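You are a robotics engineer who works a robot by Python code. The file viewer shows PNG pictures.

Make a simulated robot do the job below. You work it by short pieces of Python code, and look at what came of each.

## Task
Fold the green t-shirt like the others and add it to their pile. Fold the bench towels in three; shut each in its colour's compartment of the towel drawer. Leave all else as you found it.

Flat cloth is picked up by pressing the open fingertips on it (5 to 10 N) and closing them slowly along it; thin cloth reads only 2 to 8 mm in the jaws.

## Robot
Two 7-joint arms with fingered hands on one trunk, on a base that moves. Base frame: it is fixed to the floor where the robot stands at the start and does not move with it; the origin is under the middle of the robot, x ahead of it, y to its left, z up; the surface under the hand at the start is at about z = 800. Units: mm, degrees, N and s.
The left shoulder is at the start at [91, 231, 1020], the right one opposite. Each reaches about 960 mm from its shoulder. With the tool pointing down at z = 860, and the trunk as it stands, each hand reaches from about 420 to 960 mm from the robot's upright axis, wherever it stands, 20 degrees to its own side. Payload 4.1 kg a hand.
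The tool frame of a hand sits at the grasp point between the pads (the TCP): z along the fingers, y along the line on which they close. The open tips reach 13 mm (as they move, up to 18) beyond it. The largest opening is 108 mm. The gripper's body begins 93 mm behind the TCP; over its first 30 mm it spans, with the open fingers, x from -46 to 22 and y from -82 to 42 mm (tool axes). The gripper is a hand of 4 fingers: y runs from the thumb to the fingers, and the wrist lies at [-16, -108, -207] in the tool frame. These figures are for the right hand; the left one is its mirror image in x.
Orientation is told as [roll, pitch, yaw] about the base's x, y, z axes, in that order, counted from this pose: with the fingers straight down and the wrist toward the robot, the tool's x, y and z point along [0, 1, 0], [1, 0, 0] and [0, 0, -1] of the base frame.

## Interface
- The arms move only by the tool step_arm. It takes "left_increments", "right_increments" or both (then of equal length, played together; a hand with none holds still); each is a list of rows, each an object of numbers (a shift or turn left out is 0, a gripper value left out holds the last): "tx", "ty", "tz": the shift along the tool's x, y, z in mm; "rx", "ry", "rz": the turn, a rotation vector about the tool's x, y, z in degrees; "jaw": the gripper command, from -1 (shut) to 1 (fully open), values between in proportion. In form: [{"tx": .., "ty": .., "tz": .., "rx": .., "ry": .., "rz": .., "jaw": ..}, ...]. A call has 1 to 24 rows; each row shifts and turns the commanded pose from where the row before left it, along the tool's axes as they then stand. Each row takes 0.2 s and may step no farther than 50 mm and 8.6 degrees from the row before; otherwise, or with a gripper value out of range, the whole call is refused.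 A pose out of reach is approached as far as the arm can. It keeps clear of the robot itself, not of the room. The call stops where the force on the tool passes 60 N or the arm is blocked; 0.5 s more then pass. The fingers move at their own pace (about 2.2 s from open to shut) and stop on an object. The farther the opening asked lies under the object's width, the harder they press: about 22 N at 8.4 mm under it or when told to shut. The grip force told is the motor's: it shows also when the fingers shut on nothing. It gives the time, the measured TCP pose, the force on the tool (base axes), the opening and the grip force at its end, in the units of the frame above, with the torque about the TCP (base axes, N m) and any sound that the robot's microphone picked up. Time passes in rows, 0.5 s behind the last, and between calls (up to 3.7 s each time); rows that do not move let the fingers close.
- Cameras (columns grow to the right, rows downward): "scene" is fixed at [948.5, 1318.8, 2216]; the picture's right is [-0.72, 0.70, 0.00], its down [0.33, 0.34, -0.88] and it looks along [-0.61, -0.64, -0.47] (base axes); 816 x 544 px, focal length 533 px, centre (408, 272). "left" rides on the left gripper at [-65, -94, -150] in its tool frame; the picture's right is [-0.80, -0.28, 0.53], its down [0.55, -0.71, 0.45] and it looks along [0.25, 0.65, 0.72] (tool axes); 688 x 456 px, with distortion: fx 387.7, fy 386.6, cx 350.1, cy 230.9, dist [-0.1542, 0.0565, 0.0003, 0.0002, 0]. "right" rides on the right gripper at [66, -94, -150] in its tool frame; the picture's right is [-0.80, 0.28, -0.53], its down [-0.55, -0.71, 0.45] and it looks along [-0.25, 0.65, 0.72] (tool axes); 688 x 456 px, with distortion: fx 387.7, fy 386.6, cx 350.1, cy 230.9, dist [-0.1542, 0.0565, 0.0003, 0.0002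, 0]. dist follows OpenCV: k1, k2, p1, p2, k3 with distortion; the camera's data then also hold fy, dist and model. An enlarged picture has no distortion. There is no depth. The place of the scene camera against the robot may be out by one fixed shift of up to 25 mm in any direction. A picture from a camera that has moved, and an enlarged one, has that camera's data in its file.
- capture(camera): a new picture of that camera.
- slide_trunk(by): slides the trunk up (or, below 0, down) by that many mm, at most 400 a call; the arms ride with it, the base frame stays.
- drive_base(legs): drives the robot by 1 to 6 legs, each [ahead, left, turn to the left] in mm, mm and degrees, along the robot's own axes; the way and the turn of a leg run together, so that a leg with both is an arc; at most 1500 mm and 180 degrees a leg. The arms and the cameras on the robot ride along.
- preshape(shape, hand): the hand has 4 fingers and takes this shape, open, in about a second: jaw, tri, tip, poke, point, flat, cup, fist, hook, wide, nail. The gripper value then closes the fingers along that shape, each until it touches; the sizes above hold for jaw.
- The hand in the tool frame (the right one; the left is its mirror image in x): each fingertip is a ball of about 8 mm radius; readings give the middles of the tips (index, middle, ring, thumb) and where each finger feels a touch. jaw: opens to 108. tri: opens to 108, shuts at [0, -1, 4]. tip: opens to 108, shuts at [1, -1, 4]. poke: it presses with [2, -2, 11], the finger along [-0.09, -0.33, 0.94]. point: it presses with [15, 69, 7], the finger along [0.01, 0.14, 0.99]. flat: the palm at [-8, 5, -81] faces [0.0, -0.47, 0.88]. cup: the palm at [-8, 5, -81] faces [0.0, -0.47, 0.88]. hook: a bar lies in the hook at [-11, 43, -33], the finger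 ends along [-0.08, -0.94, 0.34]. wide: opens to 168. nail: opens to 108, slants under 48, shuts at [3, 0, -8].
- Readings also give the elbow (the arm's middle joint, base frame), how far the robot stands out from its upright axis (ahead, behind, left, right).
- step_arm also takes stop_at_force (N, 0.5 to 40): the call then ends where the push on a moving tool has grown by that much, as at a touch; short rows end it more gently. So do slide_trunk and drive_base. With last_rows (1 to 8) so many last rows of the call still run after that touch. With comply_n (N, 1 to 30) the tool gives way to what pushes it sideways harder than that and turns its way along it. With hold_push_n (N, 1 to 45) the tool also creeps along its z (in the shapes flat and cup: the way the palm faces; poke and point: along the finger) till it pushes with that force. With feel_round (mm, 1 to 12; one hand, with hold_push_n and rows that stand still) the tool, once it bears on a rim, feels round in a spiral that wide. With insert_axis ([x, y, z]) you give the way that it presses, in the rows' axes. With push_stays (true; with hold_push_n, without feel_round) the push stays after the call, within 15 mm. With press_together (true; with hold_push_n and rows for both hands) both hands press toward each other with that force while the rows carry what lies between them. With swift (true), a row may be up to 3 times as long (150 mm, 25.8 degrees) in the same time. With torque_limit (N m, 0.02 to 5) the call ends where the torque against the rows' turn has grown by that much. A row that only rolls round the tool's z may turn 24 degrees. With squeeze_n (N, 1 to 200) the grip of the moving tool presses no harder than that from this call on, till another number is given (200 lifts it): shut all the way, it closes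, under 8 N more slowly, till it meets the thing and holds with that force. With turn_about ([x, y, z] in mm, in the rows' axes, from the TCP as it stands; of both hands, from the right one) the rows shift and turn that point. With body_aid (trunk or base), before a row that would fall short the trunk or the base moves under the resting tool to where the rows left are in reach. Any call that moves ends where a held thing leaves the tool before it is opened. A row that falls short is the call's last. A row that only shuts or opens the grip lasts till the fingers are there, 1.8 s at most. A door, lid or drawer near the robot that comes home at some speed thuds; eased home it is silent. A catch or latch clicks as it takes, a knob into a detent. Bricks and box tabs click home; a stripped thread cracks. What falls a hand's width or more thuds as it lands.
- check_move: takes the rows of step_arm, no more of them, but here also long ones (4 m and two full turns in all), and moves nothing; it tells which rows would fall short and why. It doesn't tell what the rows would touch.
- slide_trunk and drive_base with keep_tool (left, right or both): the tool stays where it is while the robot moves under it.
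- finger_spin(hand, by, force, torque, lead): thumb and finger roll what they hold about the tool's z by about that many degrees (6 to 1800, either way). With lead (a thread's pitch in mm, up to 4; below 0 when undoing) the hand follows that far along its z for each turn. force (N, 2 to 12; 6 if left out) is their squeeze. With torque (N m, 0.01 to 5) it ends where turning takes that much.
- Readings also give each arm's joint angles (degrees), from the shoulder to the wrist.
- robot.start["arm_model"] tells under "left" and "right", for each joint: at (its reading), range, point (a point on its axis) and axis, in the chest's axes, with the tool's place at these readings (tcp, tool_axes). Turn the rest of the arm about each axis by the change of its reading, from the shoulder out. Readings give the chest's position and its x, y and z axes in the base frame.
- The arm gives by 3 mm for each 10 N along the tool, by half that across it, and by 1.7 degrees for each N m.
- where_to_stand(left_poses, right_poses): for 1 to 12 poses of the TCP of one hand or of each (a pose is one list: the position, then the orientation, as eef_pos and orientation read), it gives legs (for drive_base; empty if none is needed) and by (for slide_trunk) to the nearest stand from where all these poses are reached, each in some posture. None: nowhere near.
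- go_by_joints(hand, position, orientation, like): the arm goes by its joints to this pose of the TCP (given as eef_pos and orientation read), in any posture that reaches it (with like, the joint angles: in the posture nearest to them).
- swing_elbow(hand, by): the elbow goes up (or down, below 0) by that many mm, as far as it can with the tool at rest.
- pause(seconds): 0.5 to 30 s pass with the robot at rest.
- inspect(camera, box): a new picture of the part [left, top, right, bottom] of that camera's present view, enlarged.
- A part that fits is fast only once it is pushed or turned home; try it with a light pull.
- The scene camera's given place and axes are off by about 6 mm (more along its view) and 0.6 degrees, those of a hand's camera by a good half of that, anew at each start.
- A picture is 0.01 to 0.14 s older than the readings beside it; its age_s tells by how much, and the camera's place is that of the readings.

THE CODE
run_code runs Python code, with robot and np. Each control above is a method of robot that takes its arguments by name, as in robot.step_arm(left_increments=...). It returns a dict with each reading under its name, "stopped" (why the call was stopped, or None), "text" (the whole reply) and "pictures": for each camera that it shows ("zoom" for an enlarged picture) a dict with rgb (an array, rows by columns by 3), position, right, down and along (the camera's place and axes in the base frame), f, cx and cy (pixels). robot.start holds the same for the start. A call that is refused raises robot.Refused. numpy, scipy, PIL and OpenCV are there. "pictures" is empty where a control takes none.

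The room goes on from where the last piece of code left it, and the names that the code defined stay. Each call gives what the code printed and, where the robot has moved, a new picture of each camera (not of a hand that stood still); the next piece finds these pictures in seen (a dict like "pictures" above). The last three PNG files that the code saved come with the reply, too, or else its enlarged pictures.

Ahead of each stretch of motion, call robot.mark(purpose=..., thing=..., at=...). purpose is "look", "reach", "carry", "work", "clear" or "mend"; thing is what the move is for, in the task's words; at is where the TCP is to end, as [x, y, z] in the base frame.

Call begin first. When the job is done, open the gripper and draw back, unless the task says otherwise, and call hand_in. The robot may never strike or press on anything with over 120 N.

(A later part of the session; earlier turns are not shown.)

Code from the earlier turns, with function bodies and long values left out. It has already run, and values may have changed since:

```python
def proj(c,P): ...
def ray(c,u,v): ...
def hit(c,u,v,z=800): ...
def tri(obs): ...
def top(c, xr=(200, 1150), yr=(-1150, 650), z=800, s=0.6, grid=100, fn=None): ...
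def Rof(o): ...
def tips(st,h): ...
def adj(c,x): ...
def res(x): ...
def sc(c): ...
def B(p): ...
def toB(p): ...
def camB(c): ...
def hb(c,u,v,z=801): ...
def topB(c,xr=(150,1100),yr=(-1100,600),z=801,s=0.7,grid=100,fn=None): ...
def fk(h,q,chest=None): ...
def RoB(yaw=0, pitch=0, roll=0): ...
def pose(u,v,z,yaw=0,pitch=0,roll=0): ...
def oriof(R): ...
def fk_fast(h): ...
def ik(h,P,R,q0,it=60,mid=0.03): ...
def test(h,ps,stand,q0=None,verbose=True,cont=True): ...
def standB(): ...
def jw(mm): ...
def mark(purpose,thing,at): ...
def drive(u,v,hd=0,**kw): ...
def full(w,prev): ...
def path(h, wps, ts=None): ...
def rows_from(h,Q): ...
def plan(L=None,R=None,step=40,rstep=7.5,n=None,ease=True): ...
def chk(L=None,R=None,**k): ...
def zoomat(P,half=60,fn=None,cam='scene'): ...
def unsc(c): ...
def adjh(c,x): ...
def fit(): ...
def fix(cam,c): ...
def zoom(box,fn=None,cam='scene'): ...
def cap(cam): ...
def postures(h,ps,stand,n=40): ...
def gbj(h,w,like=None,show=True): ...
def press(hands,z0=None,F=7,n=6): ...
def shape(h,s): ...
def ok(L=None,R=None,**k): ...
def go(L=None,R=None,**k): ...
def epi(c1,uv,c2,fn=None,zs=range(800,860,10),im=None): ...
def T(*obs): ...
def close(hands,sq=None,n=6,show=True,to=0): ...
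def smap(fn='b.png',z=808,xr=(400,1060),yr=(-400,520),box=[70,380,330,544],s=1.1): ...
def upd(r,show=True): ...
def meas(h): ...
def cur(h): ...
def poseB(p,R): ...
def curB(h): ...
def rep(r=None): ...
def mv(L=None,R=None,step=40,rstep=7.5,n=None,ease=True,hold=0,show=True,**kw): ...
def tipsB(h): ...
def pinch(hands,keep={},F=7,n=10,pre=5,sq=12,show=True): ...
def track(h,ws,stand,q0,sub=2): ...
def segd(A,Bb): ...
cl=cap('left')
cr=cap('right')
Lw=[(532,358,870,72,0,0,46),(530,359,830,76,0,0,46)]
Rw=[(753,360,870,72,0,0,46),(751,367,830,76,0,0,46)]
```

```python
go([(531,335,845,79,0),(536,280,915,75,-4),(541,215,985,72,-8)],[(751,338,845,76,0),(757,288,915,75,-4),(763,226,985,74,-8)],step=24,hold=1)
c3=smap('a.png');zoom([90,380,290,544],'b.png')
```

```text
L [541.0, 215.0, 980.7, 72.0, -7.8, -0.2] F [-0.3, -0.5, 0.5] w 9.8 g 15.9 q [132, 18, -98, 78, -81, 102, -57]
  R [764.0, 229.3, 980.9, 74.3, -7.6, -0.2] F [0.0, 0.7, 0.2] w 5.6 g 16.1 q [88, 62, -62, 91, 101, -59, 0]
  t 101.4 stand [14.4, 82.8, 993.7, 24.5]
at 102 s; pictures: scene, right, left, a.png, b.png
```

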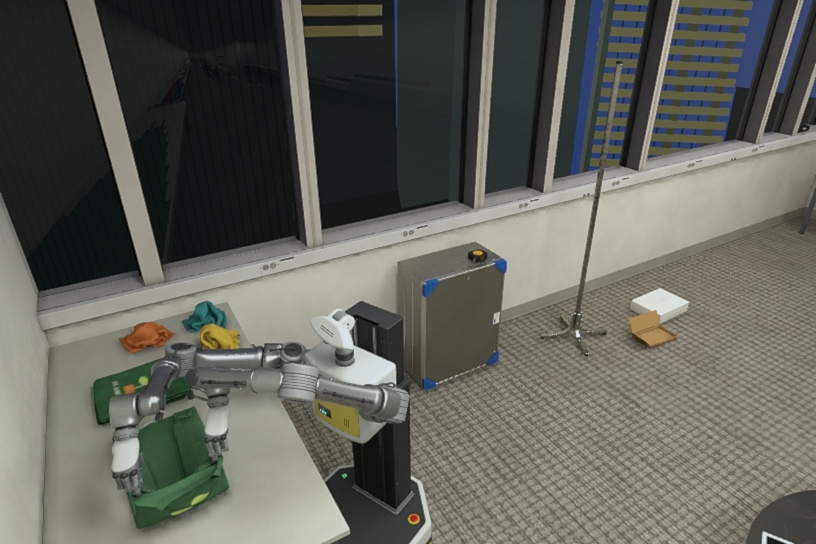

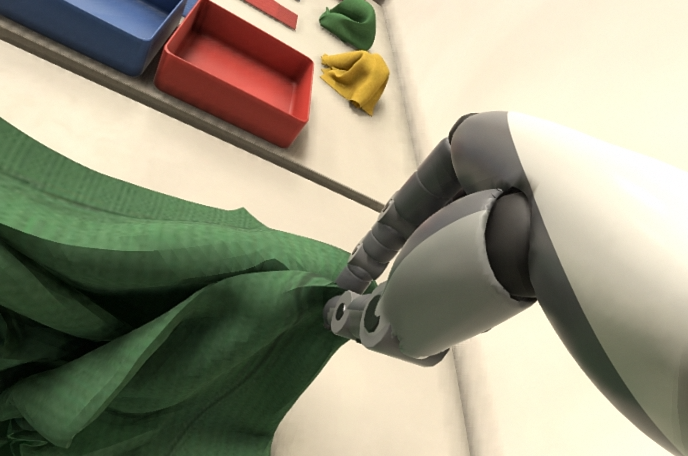

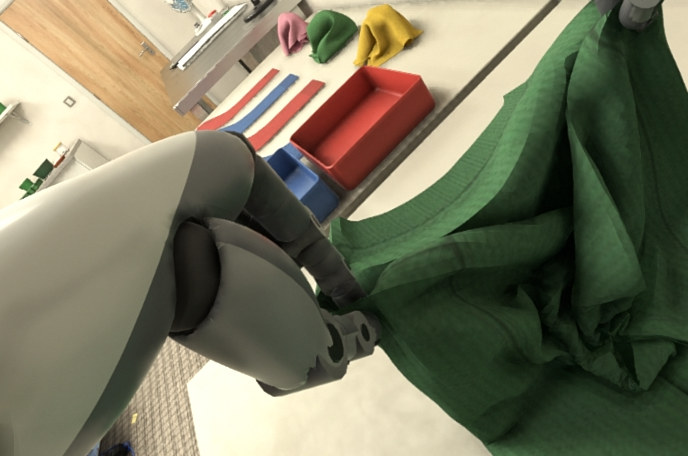

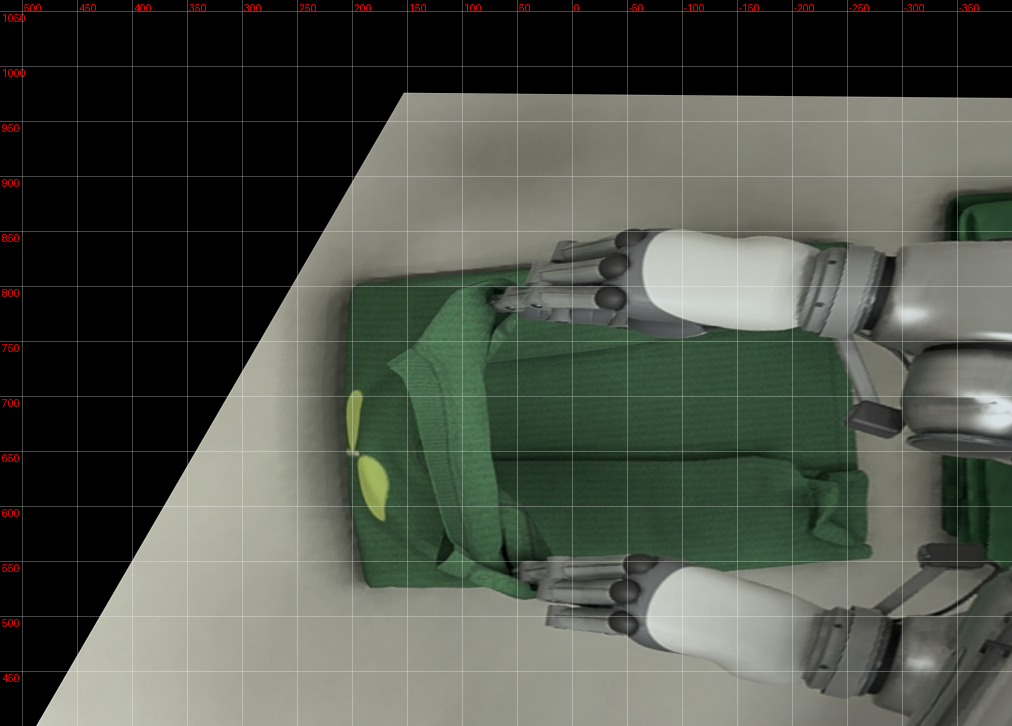

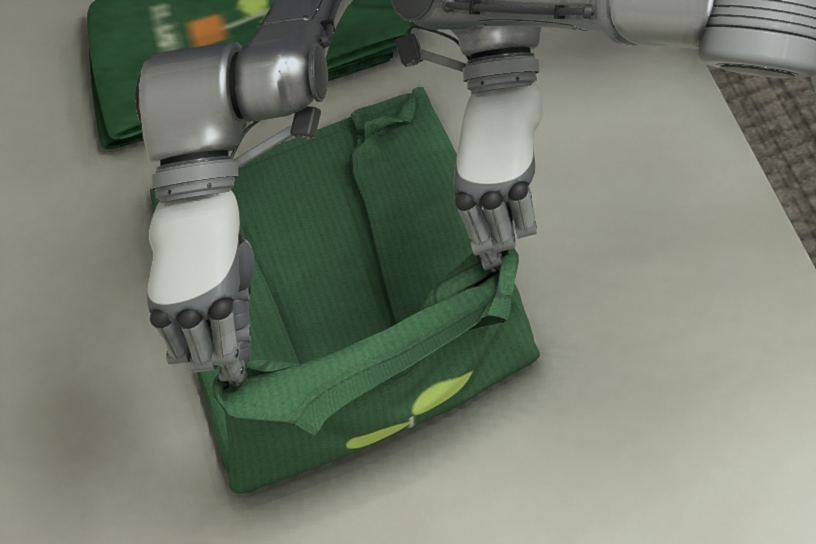

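```python
for yl,pl in ((72,-25),(55,-25),(45,-20)):
    print(yl,ok([(545,130,925,(72+yl)/2,-15),(552,45,845,yl,pl)],[(770,143,925,74,-15),(778,60,845,74,-25)]))
```

```text
CHECK: ["left hand would fall short: row 4, 5, 6, 7 (row 4: the arm would meet the robot's body; short by 32.0 mm and 2.0 degrees; no clear posture reaches the last pose from here; it does with the base -71.0 mm ahead and -71.0 to the left and the trunk moved by 150.0; it does with the tool turned by [-25.0, 16.0, 0.0] degrees about the base axes; with body_aid the robot looks for a place from which the rows are in reach)"]
72 False
CHECK: ["left hand would fall short: row 4, 6, 7 (row 4: the arm would meet the robot's body; short by 24.0 mm and 3.0 degrees; no clear posture reaches the last pose from here; it does with the base -71.0 mm ahead and -71.0 to the left; it does with the tool turned by [-10.0, 11.0, 0.0] degrees about the base axes; with body_aid the robot looks for a place from which the rows are in reach)"]
55 False
CHECK: ["left hand would fall short: row 5 (row 5: the arm would meet the robot's body; short by 12.0 mm and 2.0 degrees; another posture of the arm reaches the last pose; with body_aid the robot looks for a place from which the rows are in reach)"]
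45 False
at 102 s; pictures: scene
```

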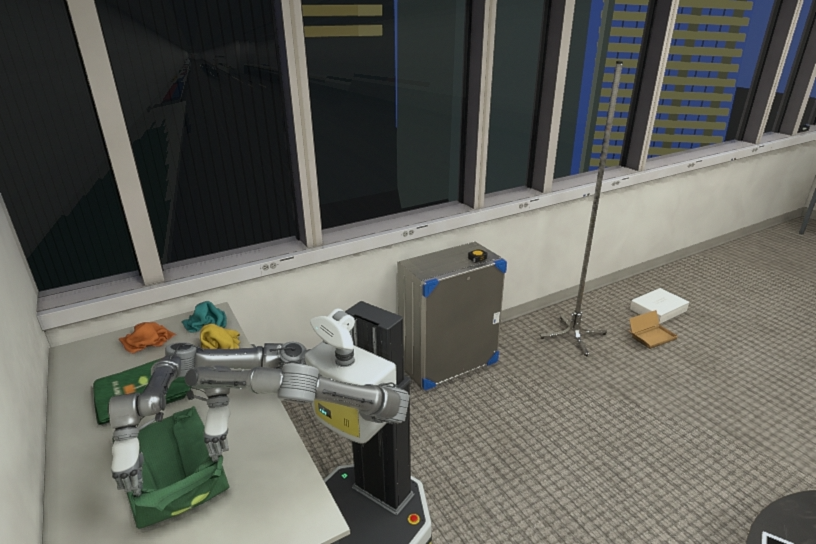

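```python
mark('work','green t-shirt',(572,-240,845))
s=standB();drive(s[0]+17,s[1]-280,s[3])
s=standB();drive(s[0]-10,s[1]-125,s[3]-4,keep_tool='both')
c3=smap('a.png');zoom([90,350,290,514],'b.png')
```

```text
L [560.3, -71.4, 982.7, 71.4, -7.8, -0.2] F [-0.3, -0.6, -0.3] w 9.3 g 16.3 q [132, 18, -98, 78, -81, 102, -57]
  R [781.3, -59.3, 981.2, 74.0, -7.8, -0.1] F [-0.8, 0.5, 0.3] w 5.6 g 15.6 q [88, 62, -62, 91, 101, -58, 0]
  t 105.0 stand [27.5, -201.5, 993.3, 23.8]
  L [559.7, -74.0, 980.0, 71.5, -7.6, 0.0] F [-0.1, -0.0, 0.2] w 6.5 g 16.1 q [128, 37, -102, 89, -87, 98, -61]
  R [781.0, -61.4, 980.7, 73.8, -7.8, -0.3] F [-0.2, 0.4, -0.5] w 5.6 g 16.1 q [95, 37, -64, 68, 97, -59, -3]
  t 108.8 stand [20.9, -329.1, 993.3, 20.0]
at 109 s; pictures: scene, right, left, a.png, b.png
```

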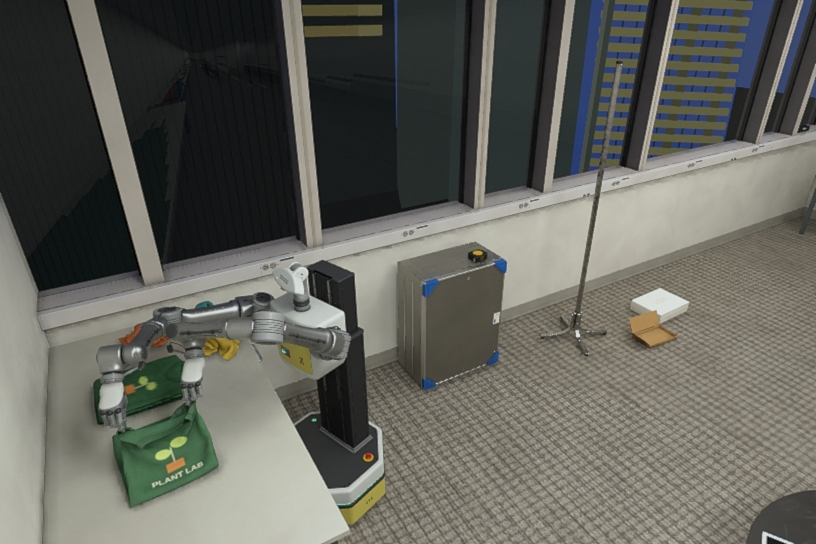

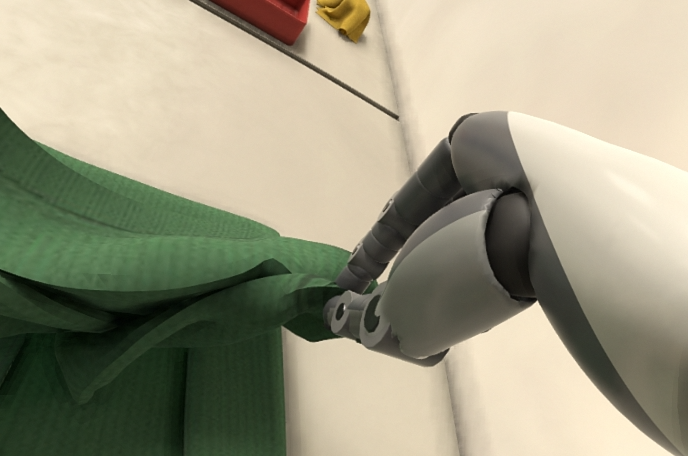

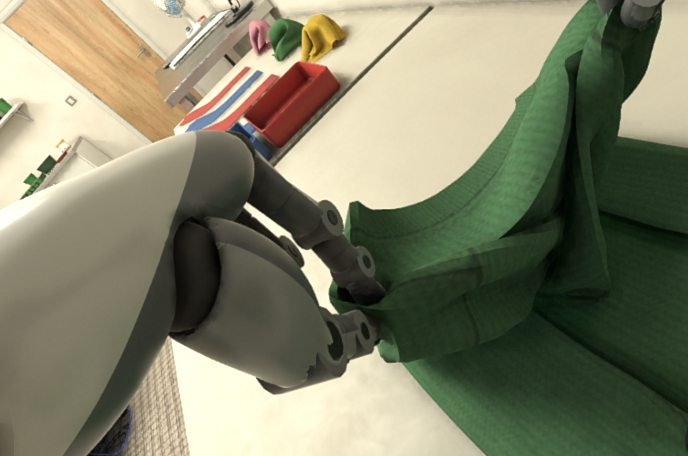

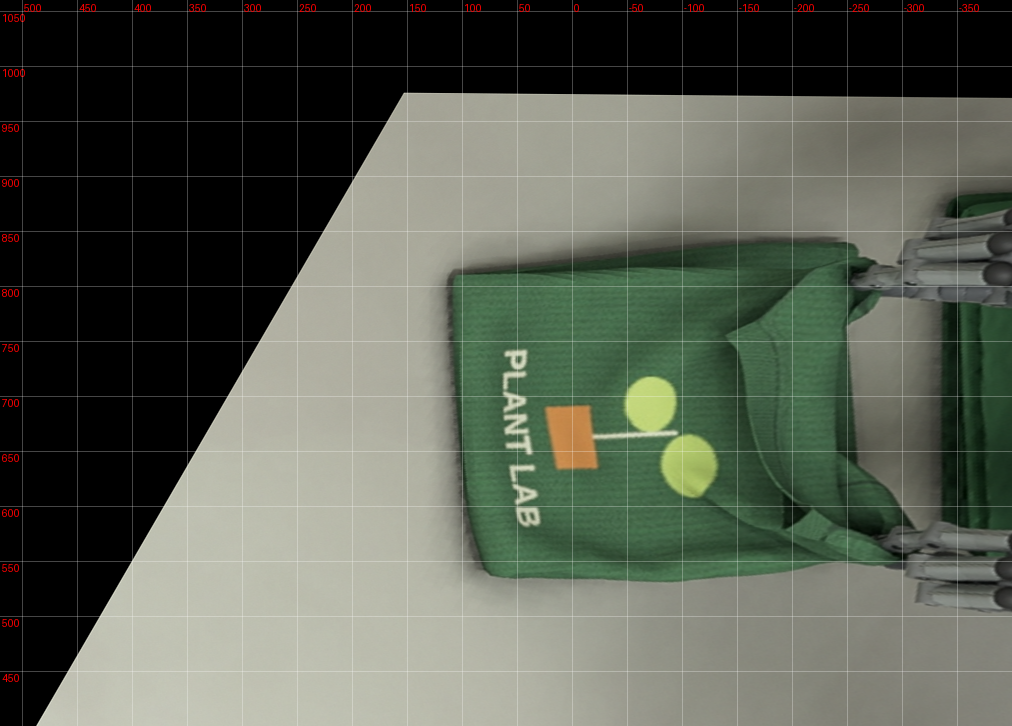

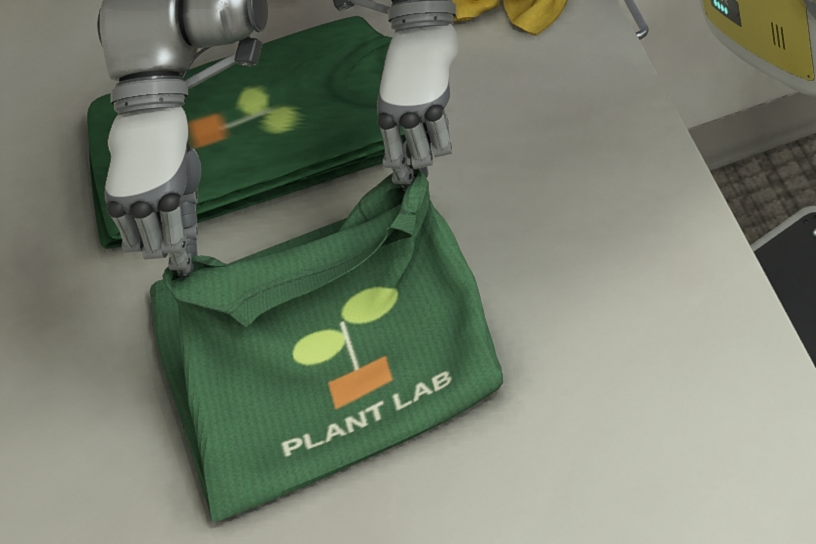

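```python
go([(566,-160,925,68,-15),(572,-228,850,65,-24)],[(789,-143,925,74,-15),(797,-208,850,74,-24)],step=22,hold=1)
c3=smap('a.png');zoom([90,370,270,514],'b.png')
```

```text
L [572.4, -228.9, 850.1, 64.9, -24.2, 0.0] F [-0.5, 0.4, 0.2] w 6.3 g 16.1 q [126, 4, -106, 80, -94, 102, -44]
  R [797.8, -208.3, 848.2, 73.9, -24.0, -0.1] F [0.0, 0.0, 0.8] w 5.5 g 16.0 q [68, 59, -58, 94, 96, -34, -11]
  t 111.7 stand [20.9, -329.1, 993.1, 20.0]
at 113 s; pictures: scene, right, left, a.png, b.png
```

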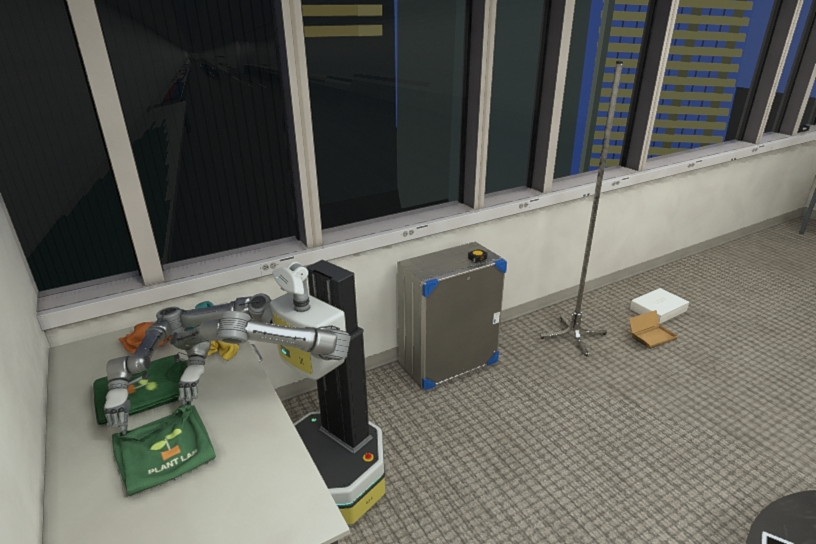

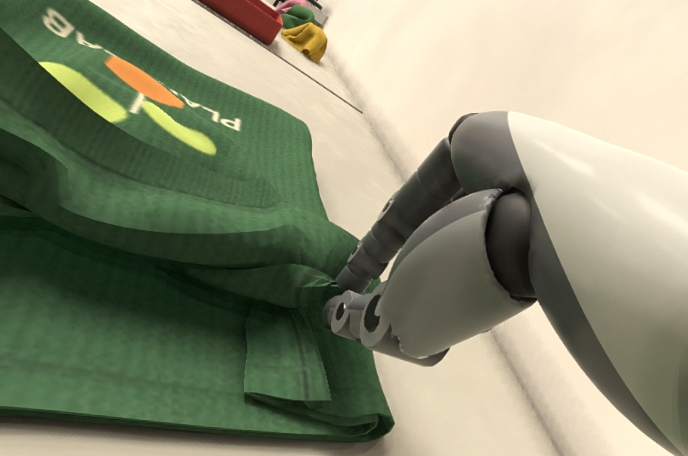

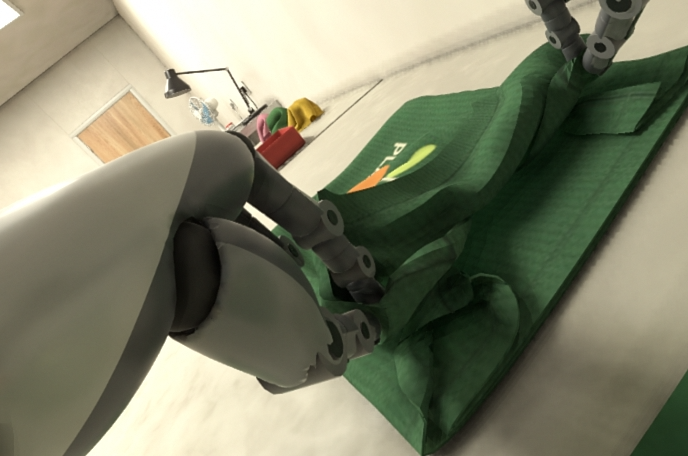

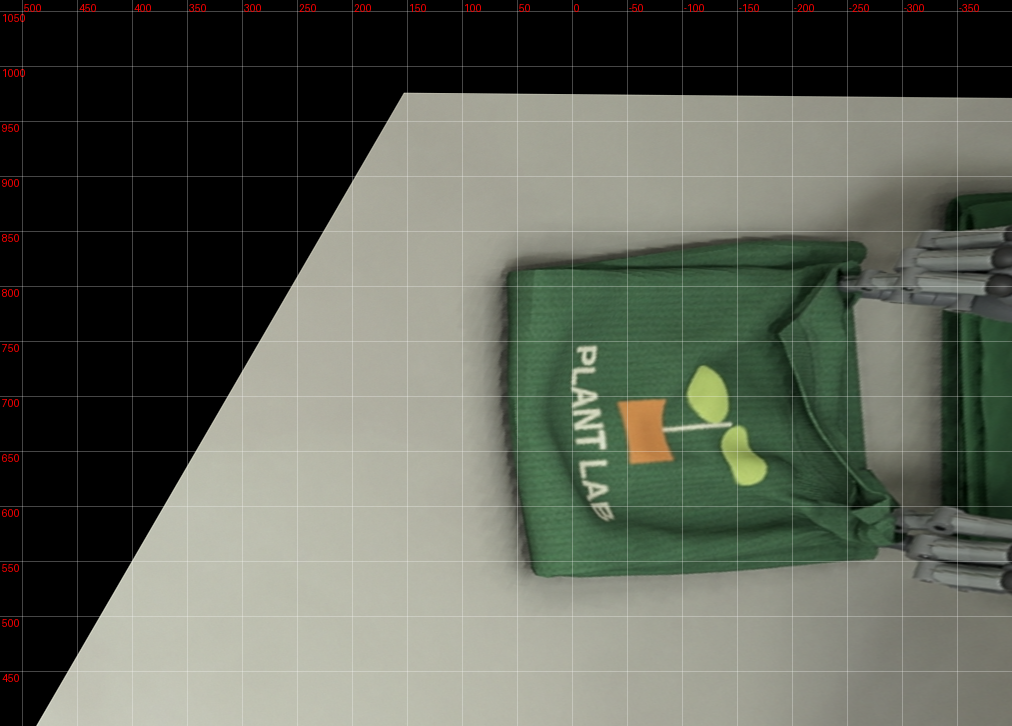

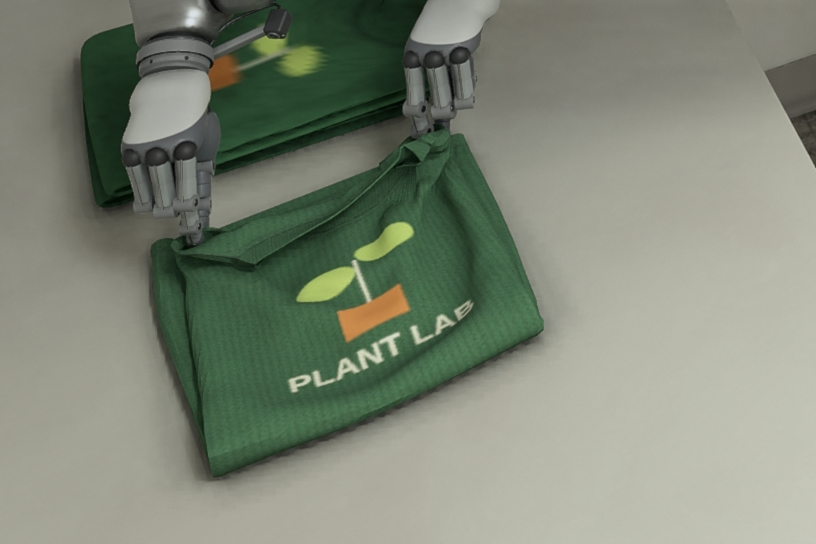

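```python
mark('clear','green t-shirt',(575,-200,940))
go([(575,-229,846,65,-24,0,0),(575,-232,846,65,-22,0,18),(576,-245,848,64,-15,0,28),(578,-272,862,62,-8,0,32),(578,-255,915,60,0,0,45),(570,-150,950,62,0,0,55)],
   [(808,-210,845,74,-24,0,0),(808,-213,845,74,-22,0,18),(809,-226,846,74,-15,0,28),(811,-255,860,73,-8,0,32),(808,-238,915,70,0,0,45),(800,-130,950,68,0,0,55)],step=30,hold=1)
c3=smap('a.png');zoom([90,370,270,514],'b.png')
```

```text
L [568.5, -150.2, 948.7, 62.0, -0.1, 0.3] F [0.8, 0.3, -0.1] w 52.1 g 0.0 q [123, 32, -95, 87, -87, 95, -64]
  R [801.3, -130.4, 948.6, 68.0, 0.0, 0.2] F [-0.4, -0.6, 0.5] w 53.2 g 0.0 q [93, 42, -66, 70, 96, -65, 1]
  t 116.2 stand [20.9, -329.2, 993.9, 20.0]
at 116 s; pictures: scene, right, left, a.png, b.png
```

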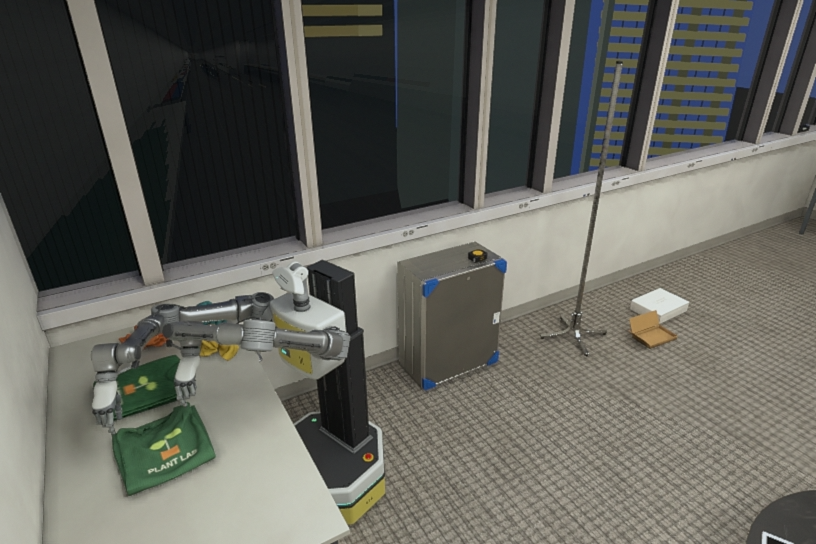

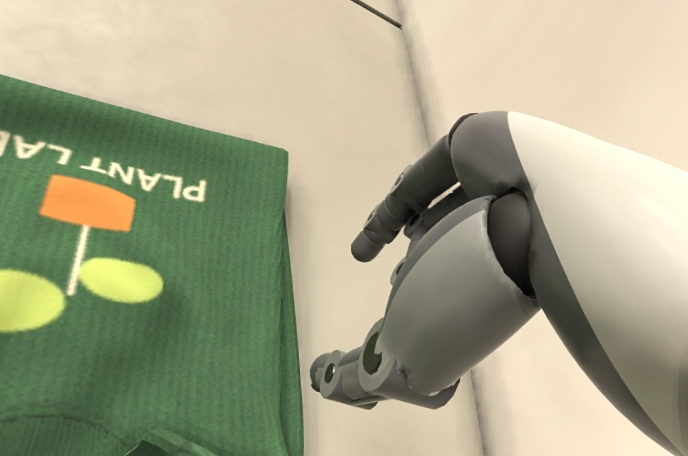

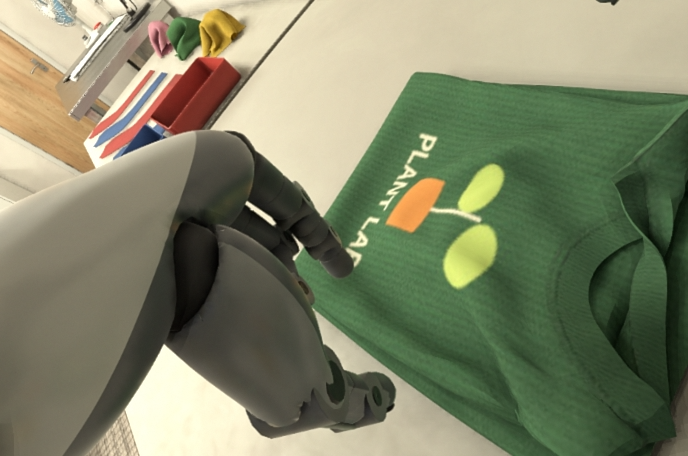

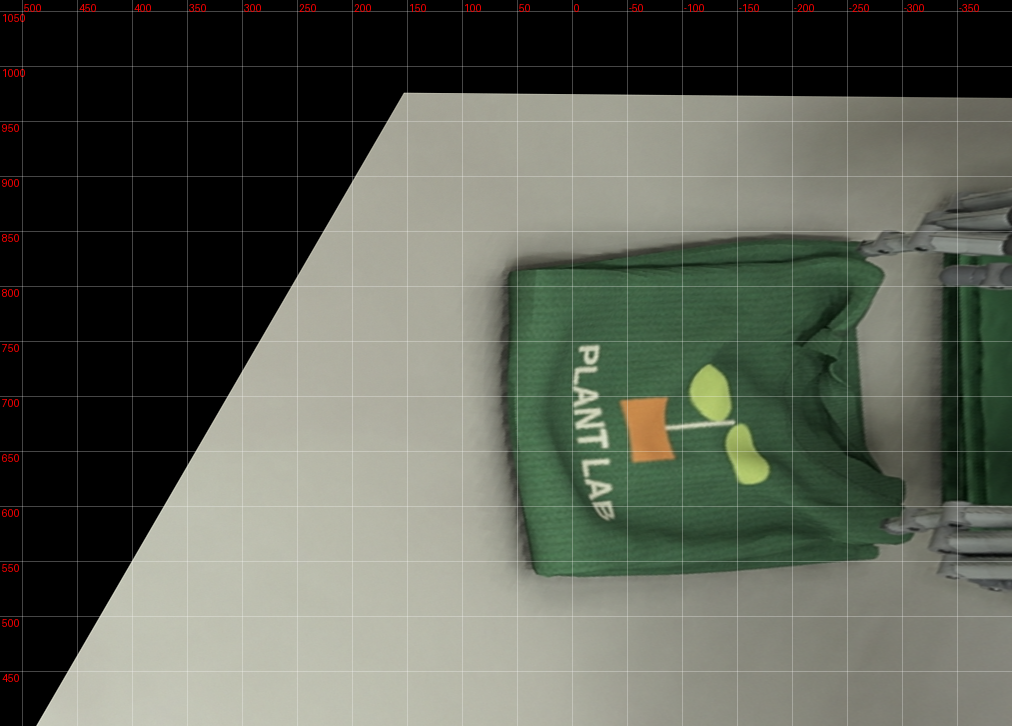

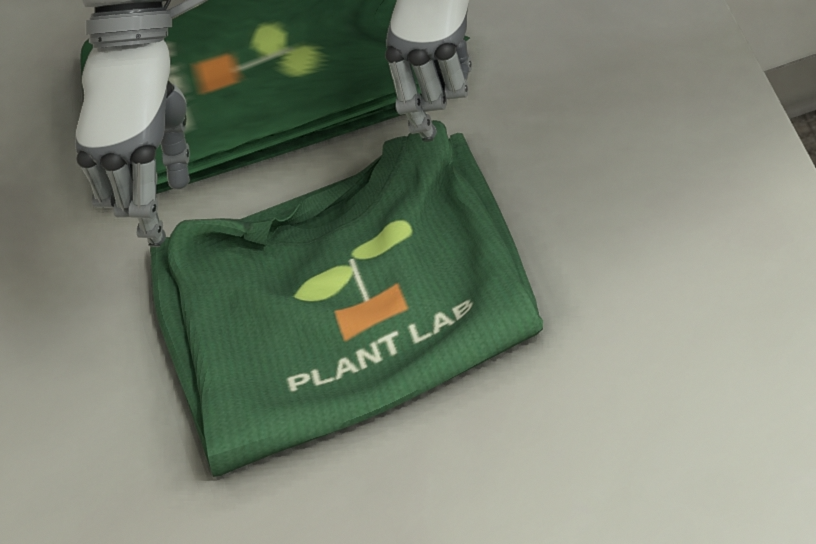

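```python
cl=cap('left');cr=cap('right');cs=zoom([90,370,270,514])
print('pot',T((cl,(415,205)),(cr,(87,202)),(cs,(371,311))))
print('far corner',T((cl,(414,73)),(cr,(288,149)),(cs,(211,462))))
print('leaf',T((cl,(470,256)),(cs,(384,241))),T((cl,(482,187)),(cs,(322,283)),(cr,(122,280))))
print([hb(cs,*uv,808).round().tolist() for uv in [(543,326),(215,474),(380,402)]])
for yl,yr,p in((78,80,10),(78,70,10),(78,65,5)):
    print(ok([(566,0,900,yl,p),(566,20,825,yl,p)],[(786,10,900,yr,p),(786,38,825,yr,p)]))
```

```text
pot (array([667.6, -46.3, 829.3]), array([1.9, 2.7, 1.4]))
far corner (array([812.8,  61.3, 830.9]), array([2.8, 1.4, 3. ]))
leaf (array([ 645.5, -125.3,  835. ]), array([0.7, 0.7])) (array([702.2, -99.1, 834.6]), array([1.9, 0.4, 2.1]))
[[537.0, 28.0, 808.0], [811.0, 54.0, 808.0], [679.0, 45.0, 808.0]]
CHECK: ['right hand would fall short: row 3, 4, 5, 6 (row 3: the arm is stretched; short by 12.0 mm and 1.0 degrees; no clear posture reaches the last pose from here; it does with the base 141.0 mm ahead and 141.0 to the left; it does with the tool turned by [11.0, -28.0, 4.0] degrees about the base axes; with body_aid the robot looks for a place from which the rows are in reach)']
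False
CHECK: ['right hand would fall short: row 4, 5, 6 (row 4: the arm is stretched; short by 32.0 mm and 2.0 degrees; no clear posture reaches the last pose from here; it does with the base 71.0 mm ahead and 71.0 to the left; it does with the tool turned by [25.0, -17.0, 0.0] degrees about the base axes; with body_aid the robot looks for a place from which the rows are in reach)']
False
CHECK: ['right hand would fall short: row 5, 6 (row 5: the arm is stretched; short by 14.0 mm and 0.0 degrees; no clear posture reaches the last pose from here; it does with the base 71.0 mm ahead and 71.0 to the left; it does with the tool turned by [23.0, -19.0, 0.0] degrees about the base axes; with body_aid the robot looks for a place from which the rows are in reach)']
False
at 116 s; pictures: scene, 172_zoom.png
```

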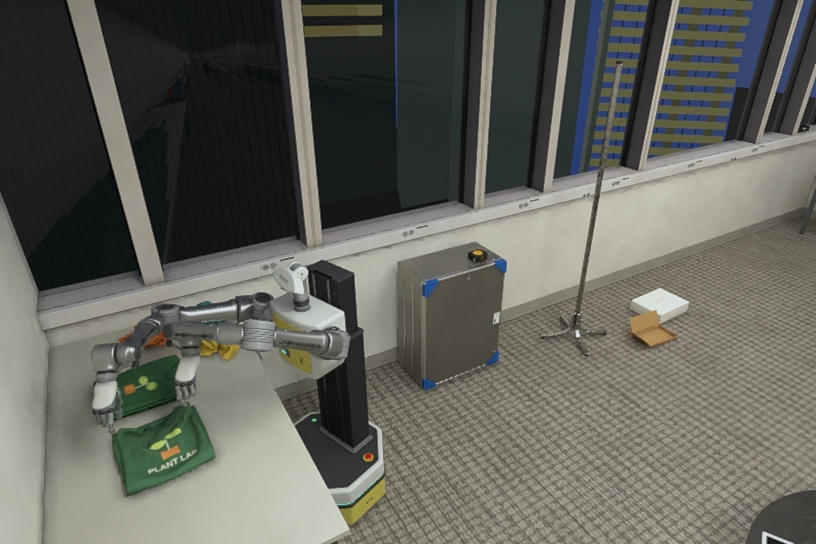

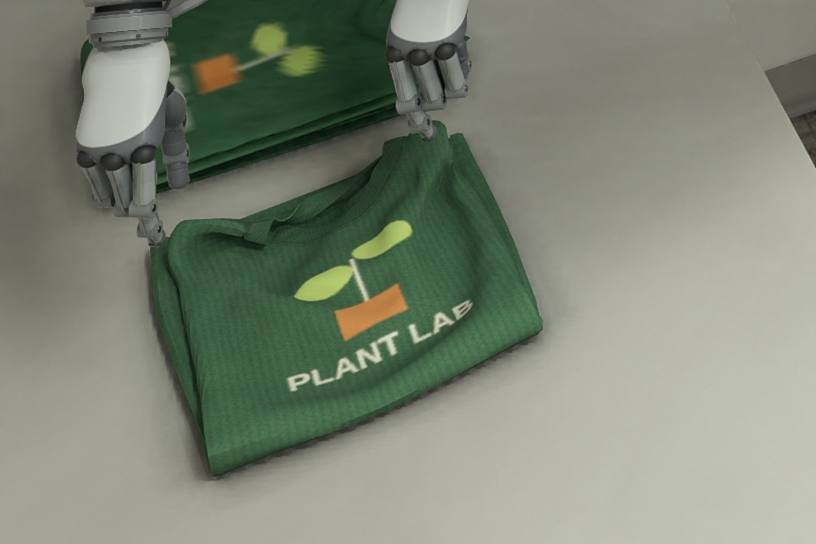

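```python
mark('reach','green t-shirt',(566,26,830))
drive(25,-165,20)
Lw=[(567,24,890,76,8,0,44),(567,26,848,78,10,0,44)];Rw=[(785,44,890,76,8,0,44),(783,46,848,80,10,0,44)]
go(Lw,Rw,step=30,hold=1)
print(tipsB('left')[[0,3]],tipsB('right')[[0,3]])
zoom([100,400,250,510],'b.png')
```

```text
L [572.5, 14.5, 948.5, 61.9, -0.1, 0.3] F [-0.4, 0.0, 1.2] w 52.3 g 0.0 q [123, 32, -95, 87, -87, 95, -64]
  R [805.4, 31.7, 947.8, 67.8, 0.0, 0.0] F [0.9, -0.1, -0.4] w 53.2 g 0.0 q [93, 42, -66, 70, 96, -65, 1]
  t 118.0 stand [24.5, -163.6, 994.3, 19.9]
  L [566.5, 25.4, 849.2, 77.7, 9.9, -0.0] F [0.8, 0.2, -0.1] w 42.1 g 0.1 q [112, 31, -97, 86, -84, 91, -49]
  R [783.8, 43.7, 848.5, 80.0, 10.1, 0.1] F [-0.7, -0.5, 0.0] w 45.2 g 0.1 q [90, 35, -69, 65, 98, -69, -13]
  t 120.4 stand [24.5, -163.7, 993.3, 19.9]
[[572.6  53.8 840.2]
 [556.2  -2.5 852. ]] [[789.1  72.  839.8]
 [780.7  13.9 850.6]]
at 120 s; pictures: scene, right, left, b.png
```

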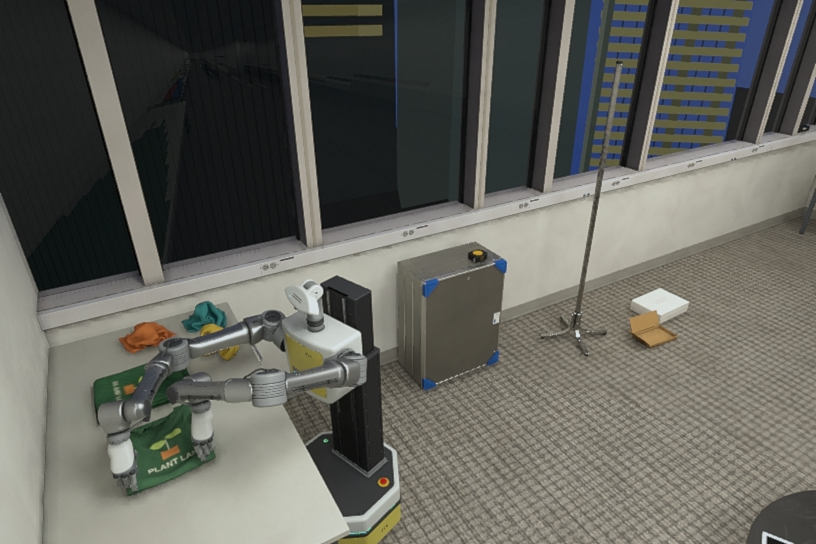

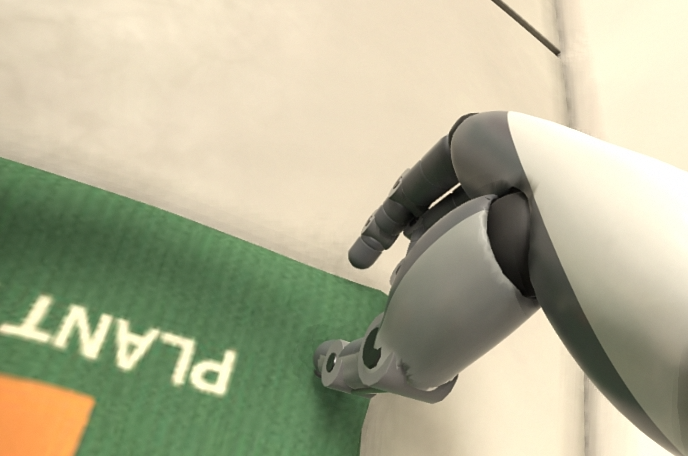

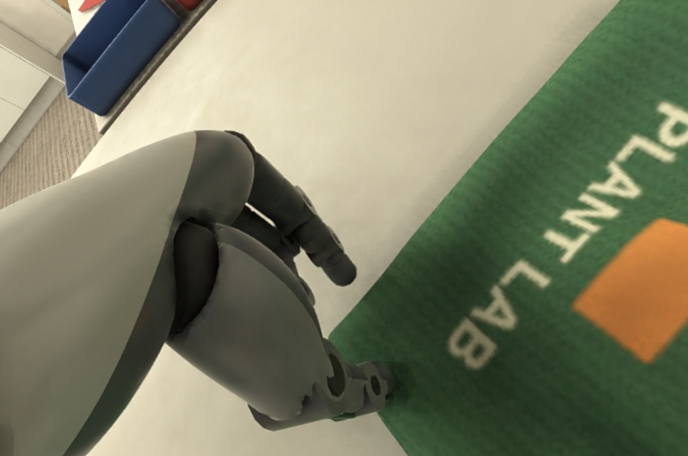

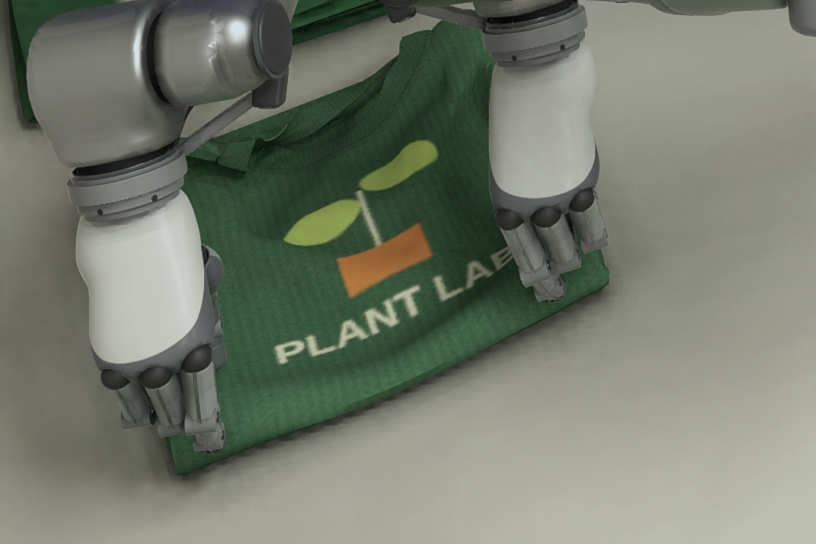

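```python
mark('carry','green t-shirt',(853,-475,860))
mv([(567,29,823)],[(783,51,823)],n=3,show=True)
pinch(['left','right'],{'left':-0.4,'right':-0.4},F=6,sq=18,pre=4)
print(tipsB('left')[[0,3]],tipsB('right')[[0,3]])
zoom([250,210,470,400],'a.png','left');zoom([230,210,450,400],'b.png','right');zoom([100,400,250,510],'c.png')
```

```text
L [567.9, 27.9, 824.8, 77.7, 9.9, 0.1] F [0.5, -0.5, 0.0] w 42.1 g 0.0 q [110, 30, -98, 87, -85, 89, -48]
  R [783.0, 48.0, 823.5, 80.1, 10.1, 0.0] F [0.0, 0.2, 0.3] w 45.2 g 0.1 q [88, 33, -70, 64, 97, -68, -13]
  t 121.4 stand [24.5, -163.7, 993.3, 19.9]
  L [564.4, 19.2, 815.4, 78.0, 10.1, 0.0] F [-0.9, 1.4, 5.2] w 14.9 g 18.1 q [110, 29, -98, 87, -86, 89, -46]
  R [782.5, 38.8, 816.4, 79.9, 10.3, -0.1] F [-0.2, -1.2, 6.1] w 12.1 g 18.3 q [86, 35, -70, 66, 96, -67, -12]
  t 127.4 stand [24.5, -163.7, 992.8, 19.9]
[[568.1  28.6 810.7]
 [562.6   9.4 816.8]] [[772.1  48.8 812.2]
 [780.1  29.9 816.1]]
at 127 s; pictures: scene, right, left, a.png, b.png, c.png
```

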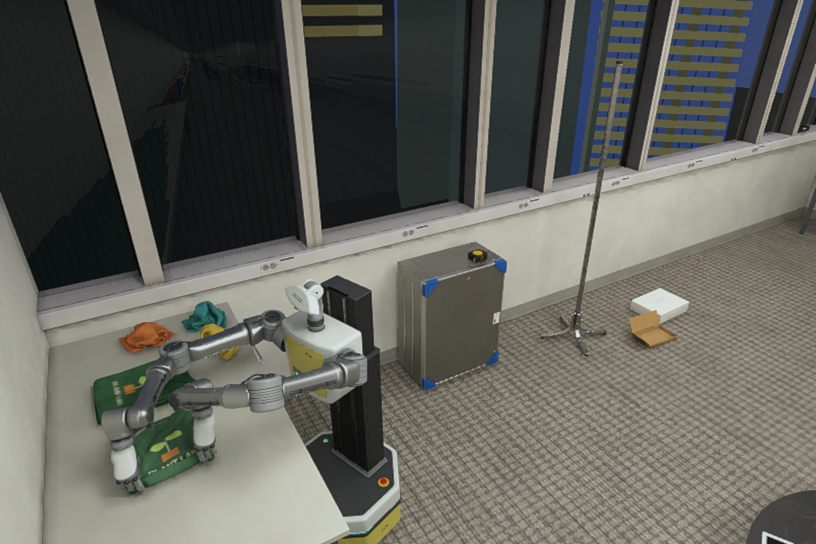

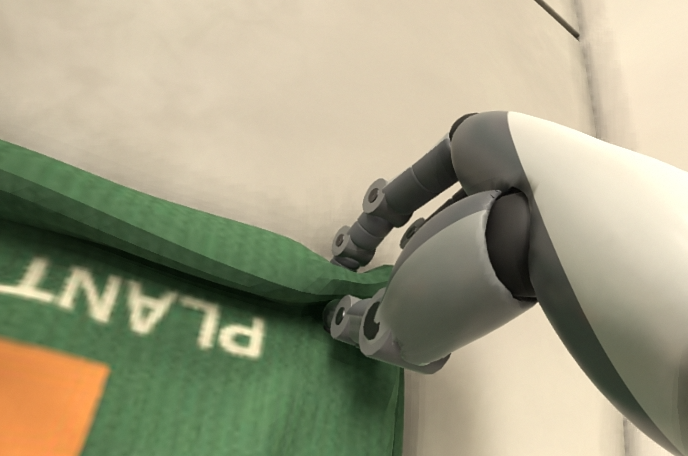

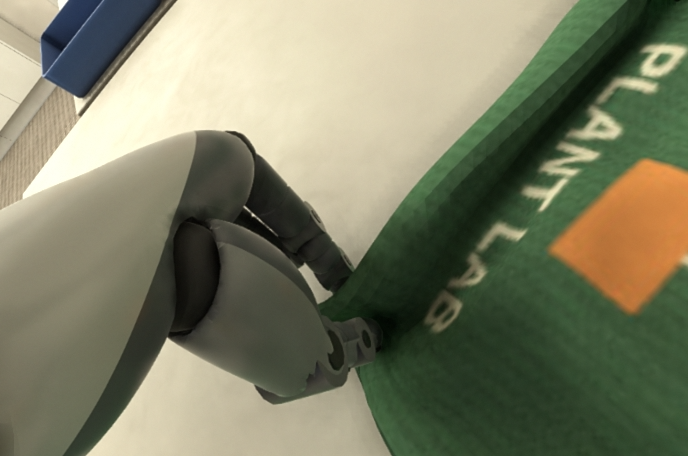

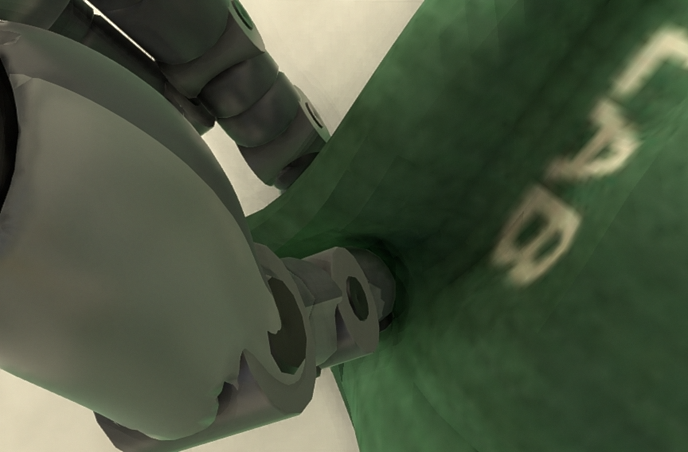

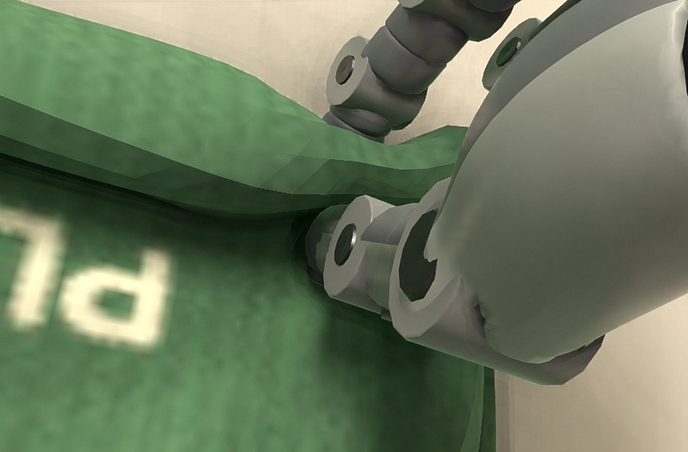

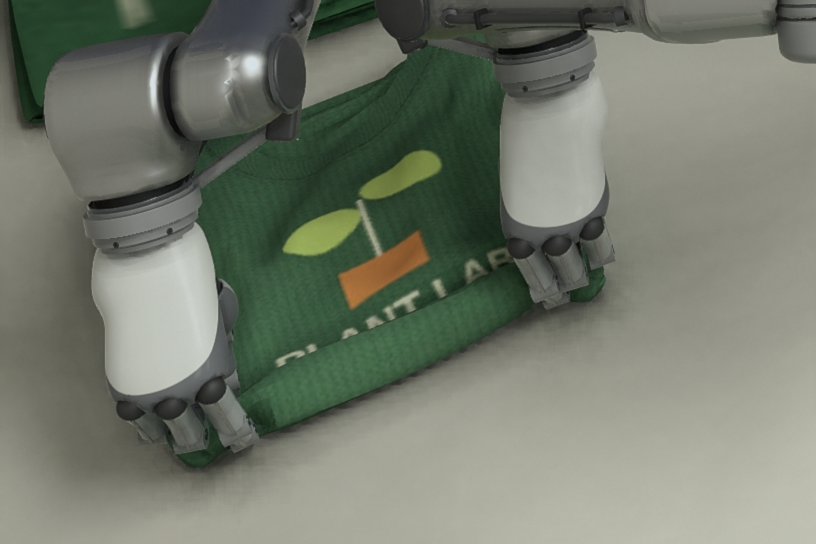

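```python
r=go([(565,12,850,78,8),(568,-30,930,76,0),(572,-90,1010,74,-8)],[(783,32,850,80,8),(787,-10,930,80,0),(792,-70,1010,78,-8)],step=24,hold=1)
if not r.get('stopped'):
    upd(robot.slide_trunk(by=190))
zoom([70,300,310,500],'a.png')
```

```text
L [572.5, -89.9, 1008.5, 73.7, -8.0, 0.0] F [0.8, -0.0, -1.8] w 4.7 g 18.5 q [138, 13, -104, 67, -72, 103, -60]
  R [790.7, -72.2, 1005.2, 78.1, -8.3, 0.0] F [-0.5, -0.0, -0.4] w 5.7 g 18.6 q [88, 58, -56, 81, 107, -67, -14]
  t 130.5 stand [24.5, -163.7, 992.5, 19.9]
  L [573.8, -91.3, 1197.9, 73.7, -8.0, 0.0] F [-0.2, 0.6, -0.1] w 4.6 g 17.2 q [138, 13, -105, 67, -72, 102, -60]
  R [791.8, -72.7, 1193.3, 78.1, -8.3, 0.0] F [-0.6, 0.3, -0.5] w 5.7 g 18.0 q [88, 58, -56, 81, 107, -67, -14]
  t 133.4 stand [24.5, -163.7, 1183.3, 19.9]
at 134 s; pictures: scene, right, left, a.png
```

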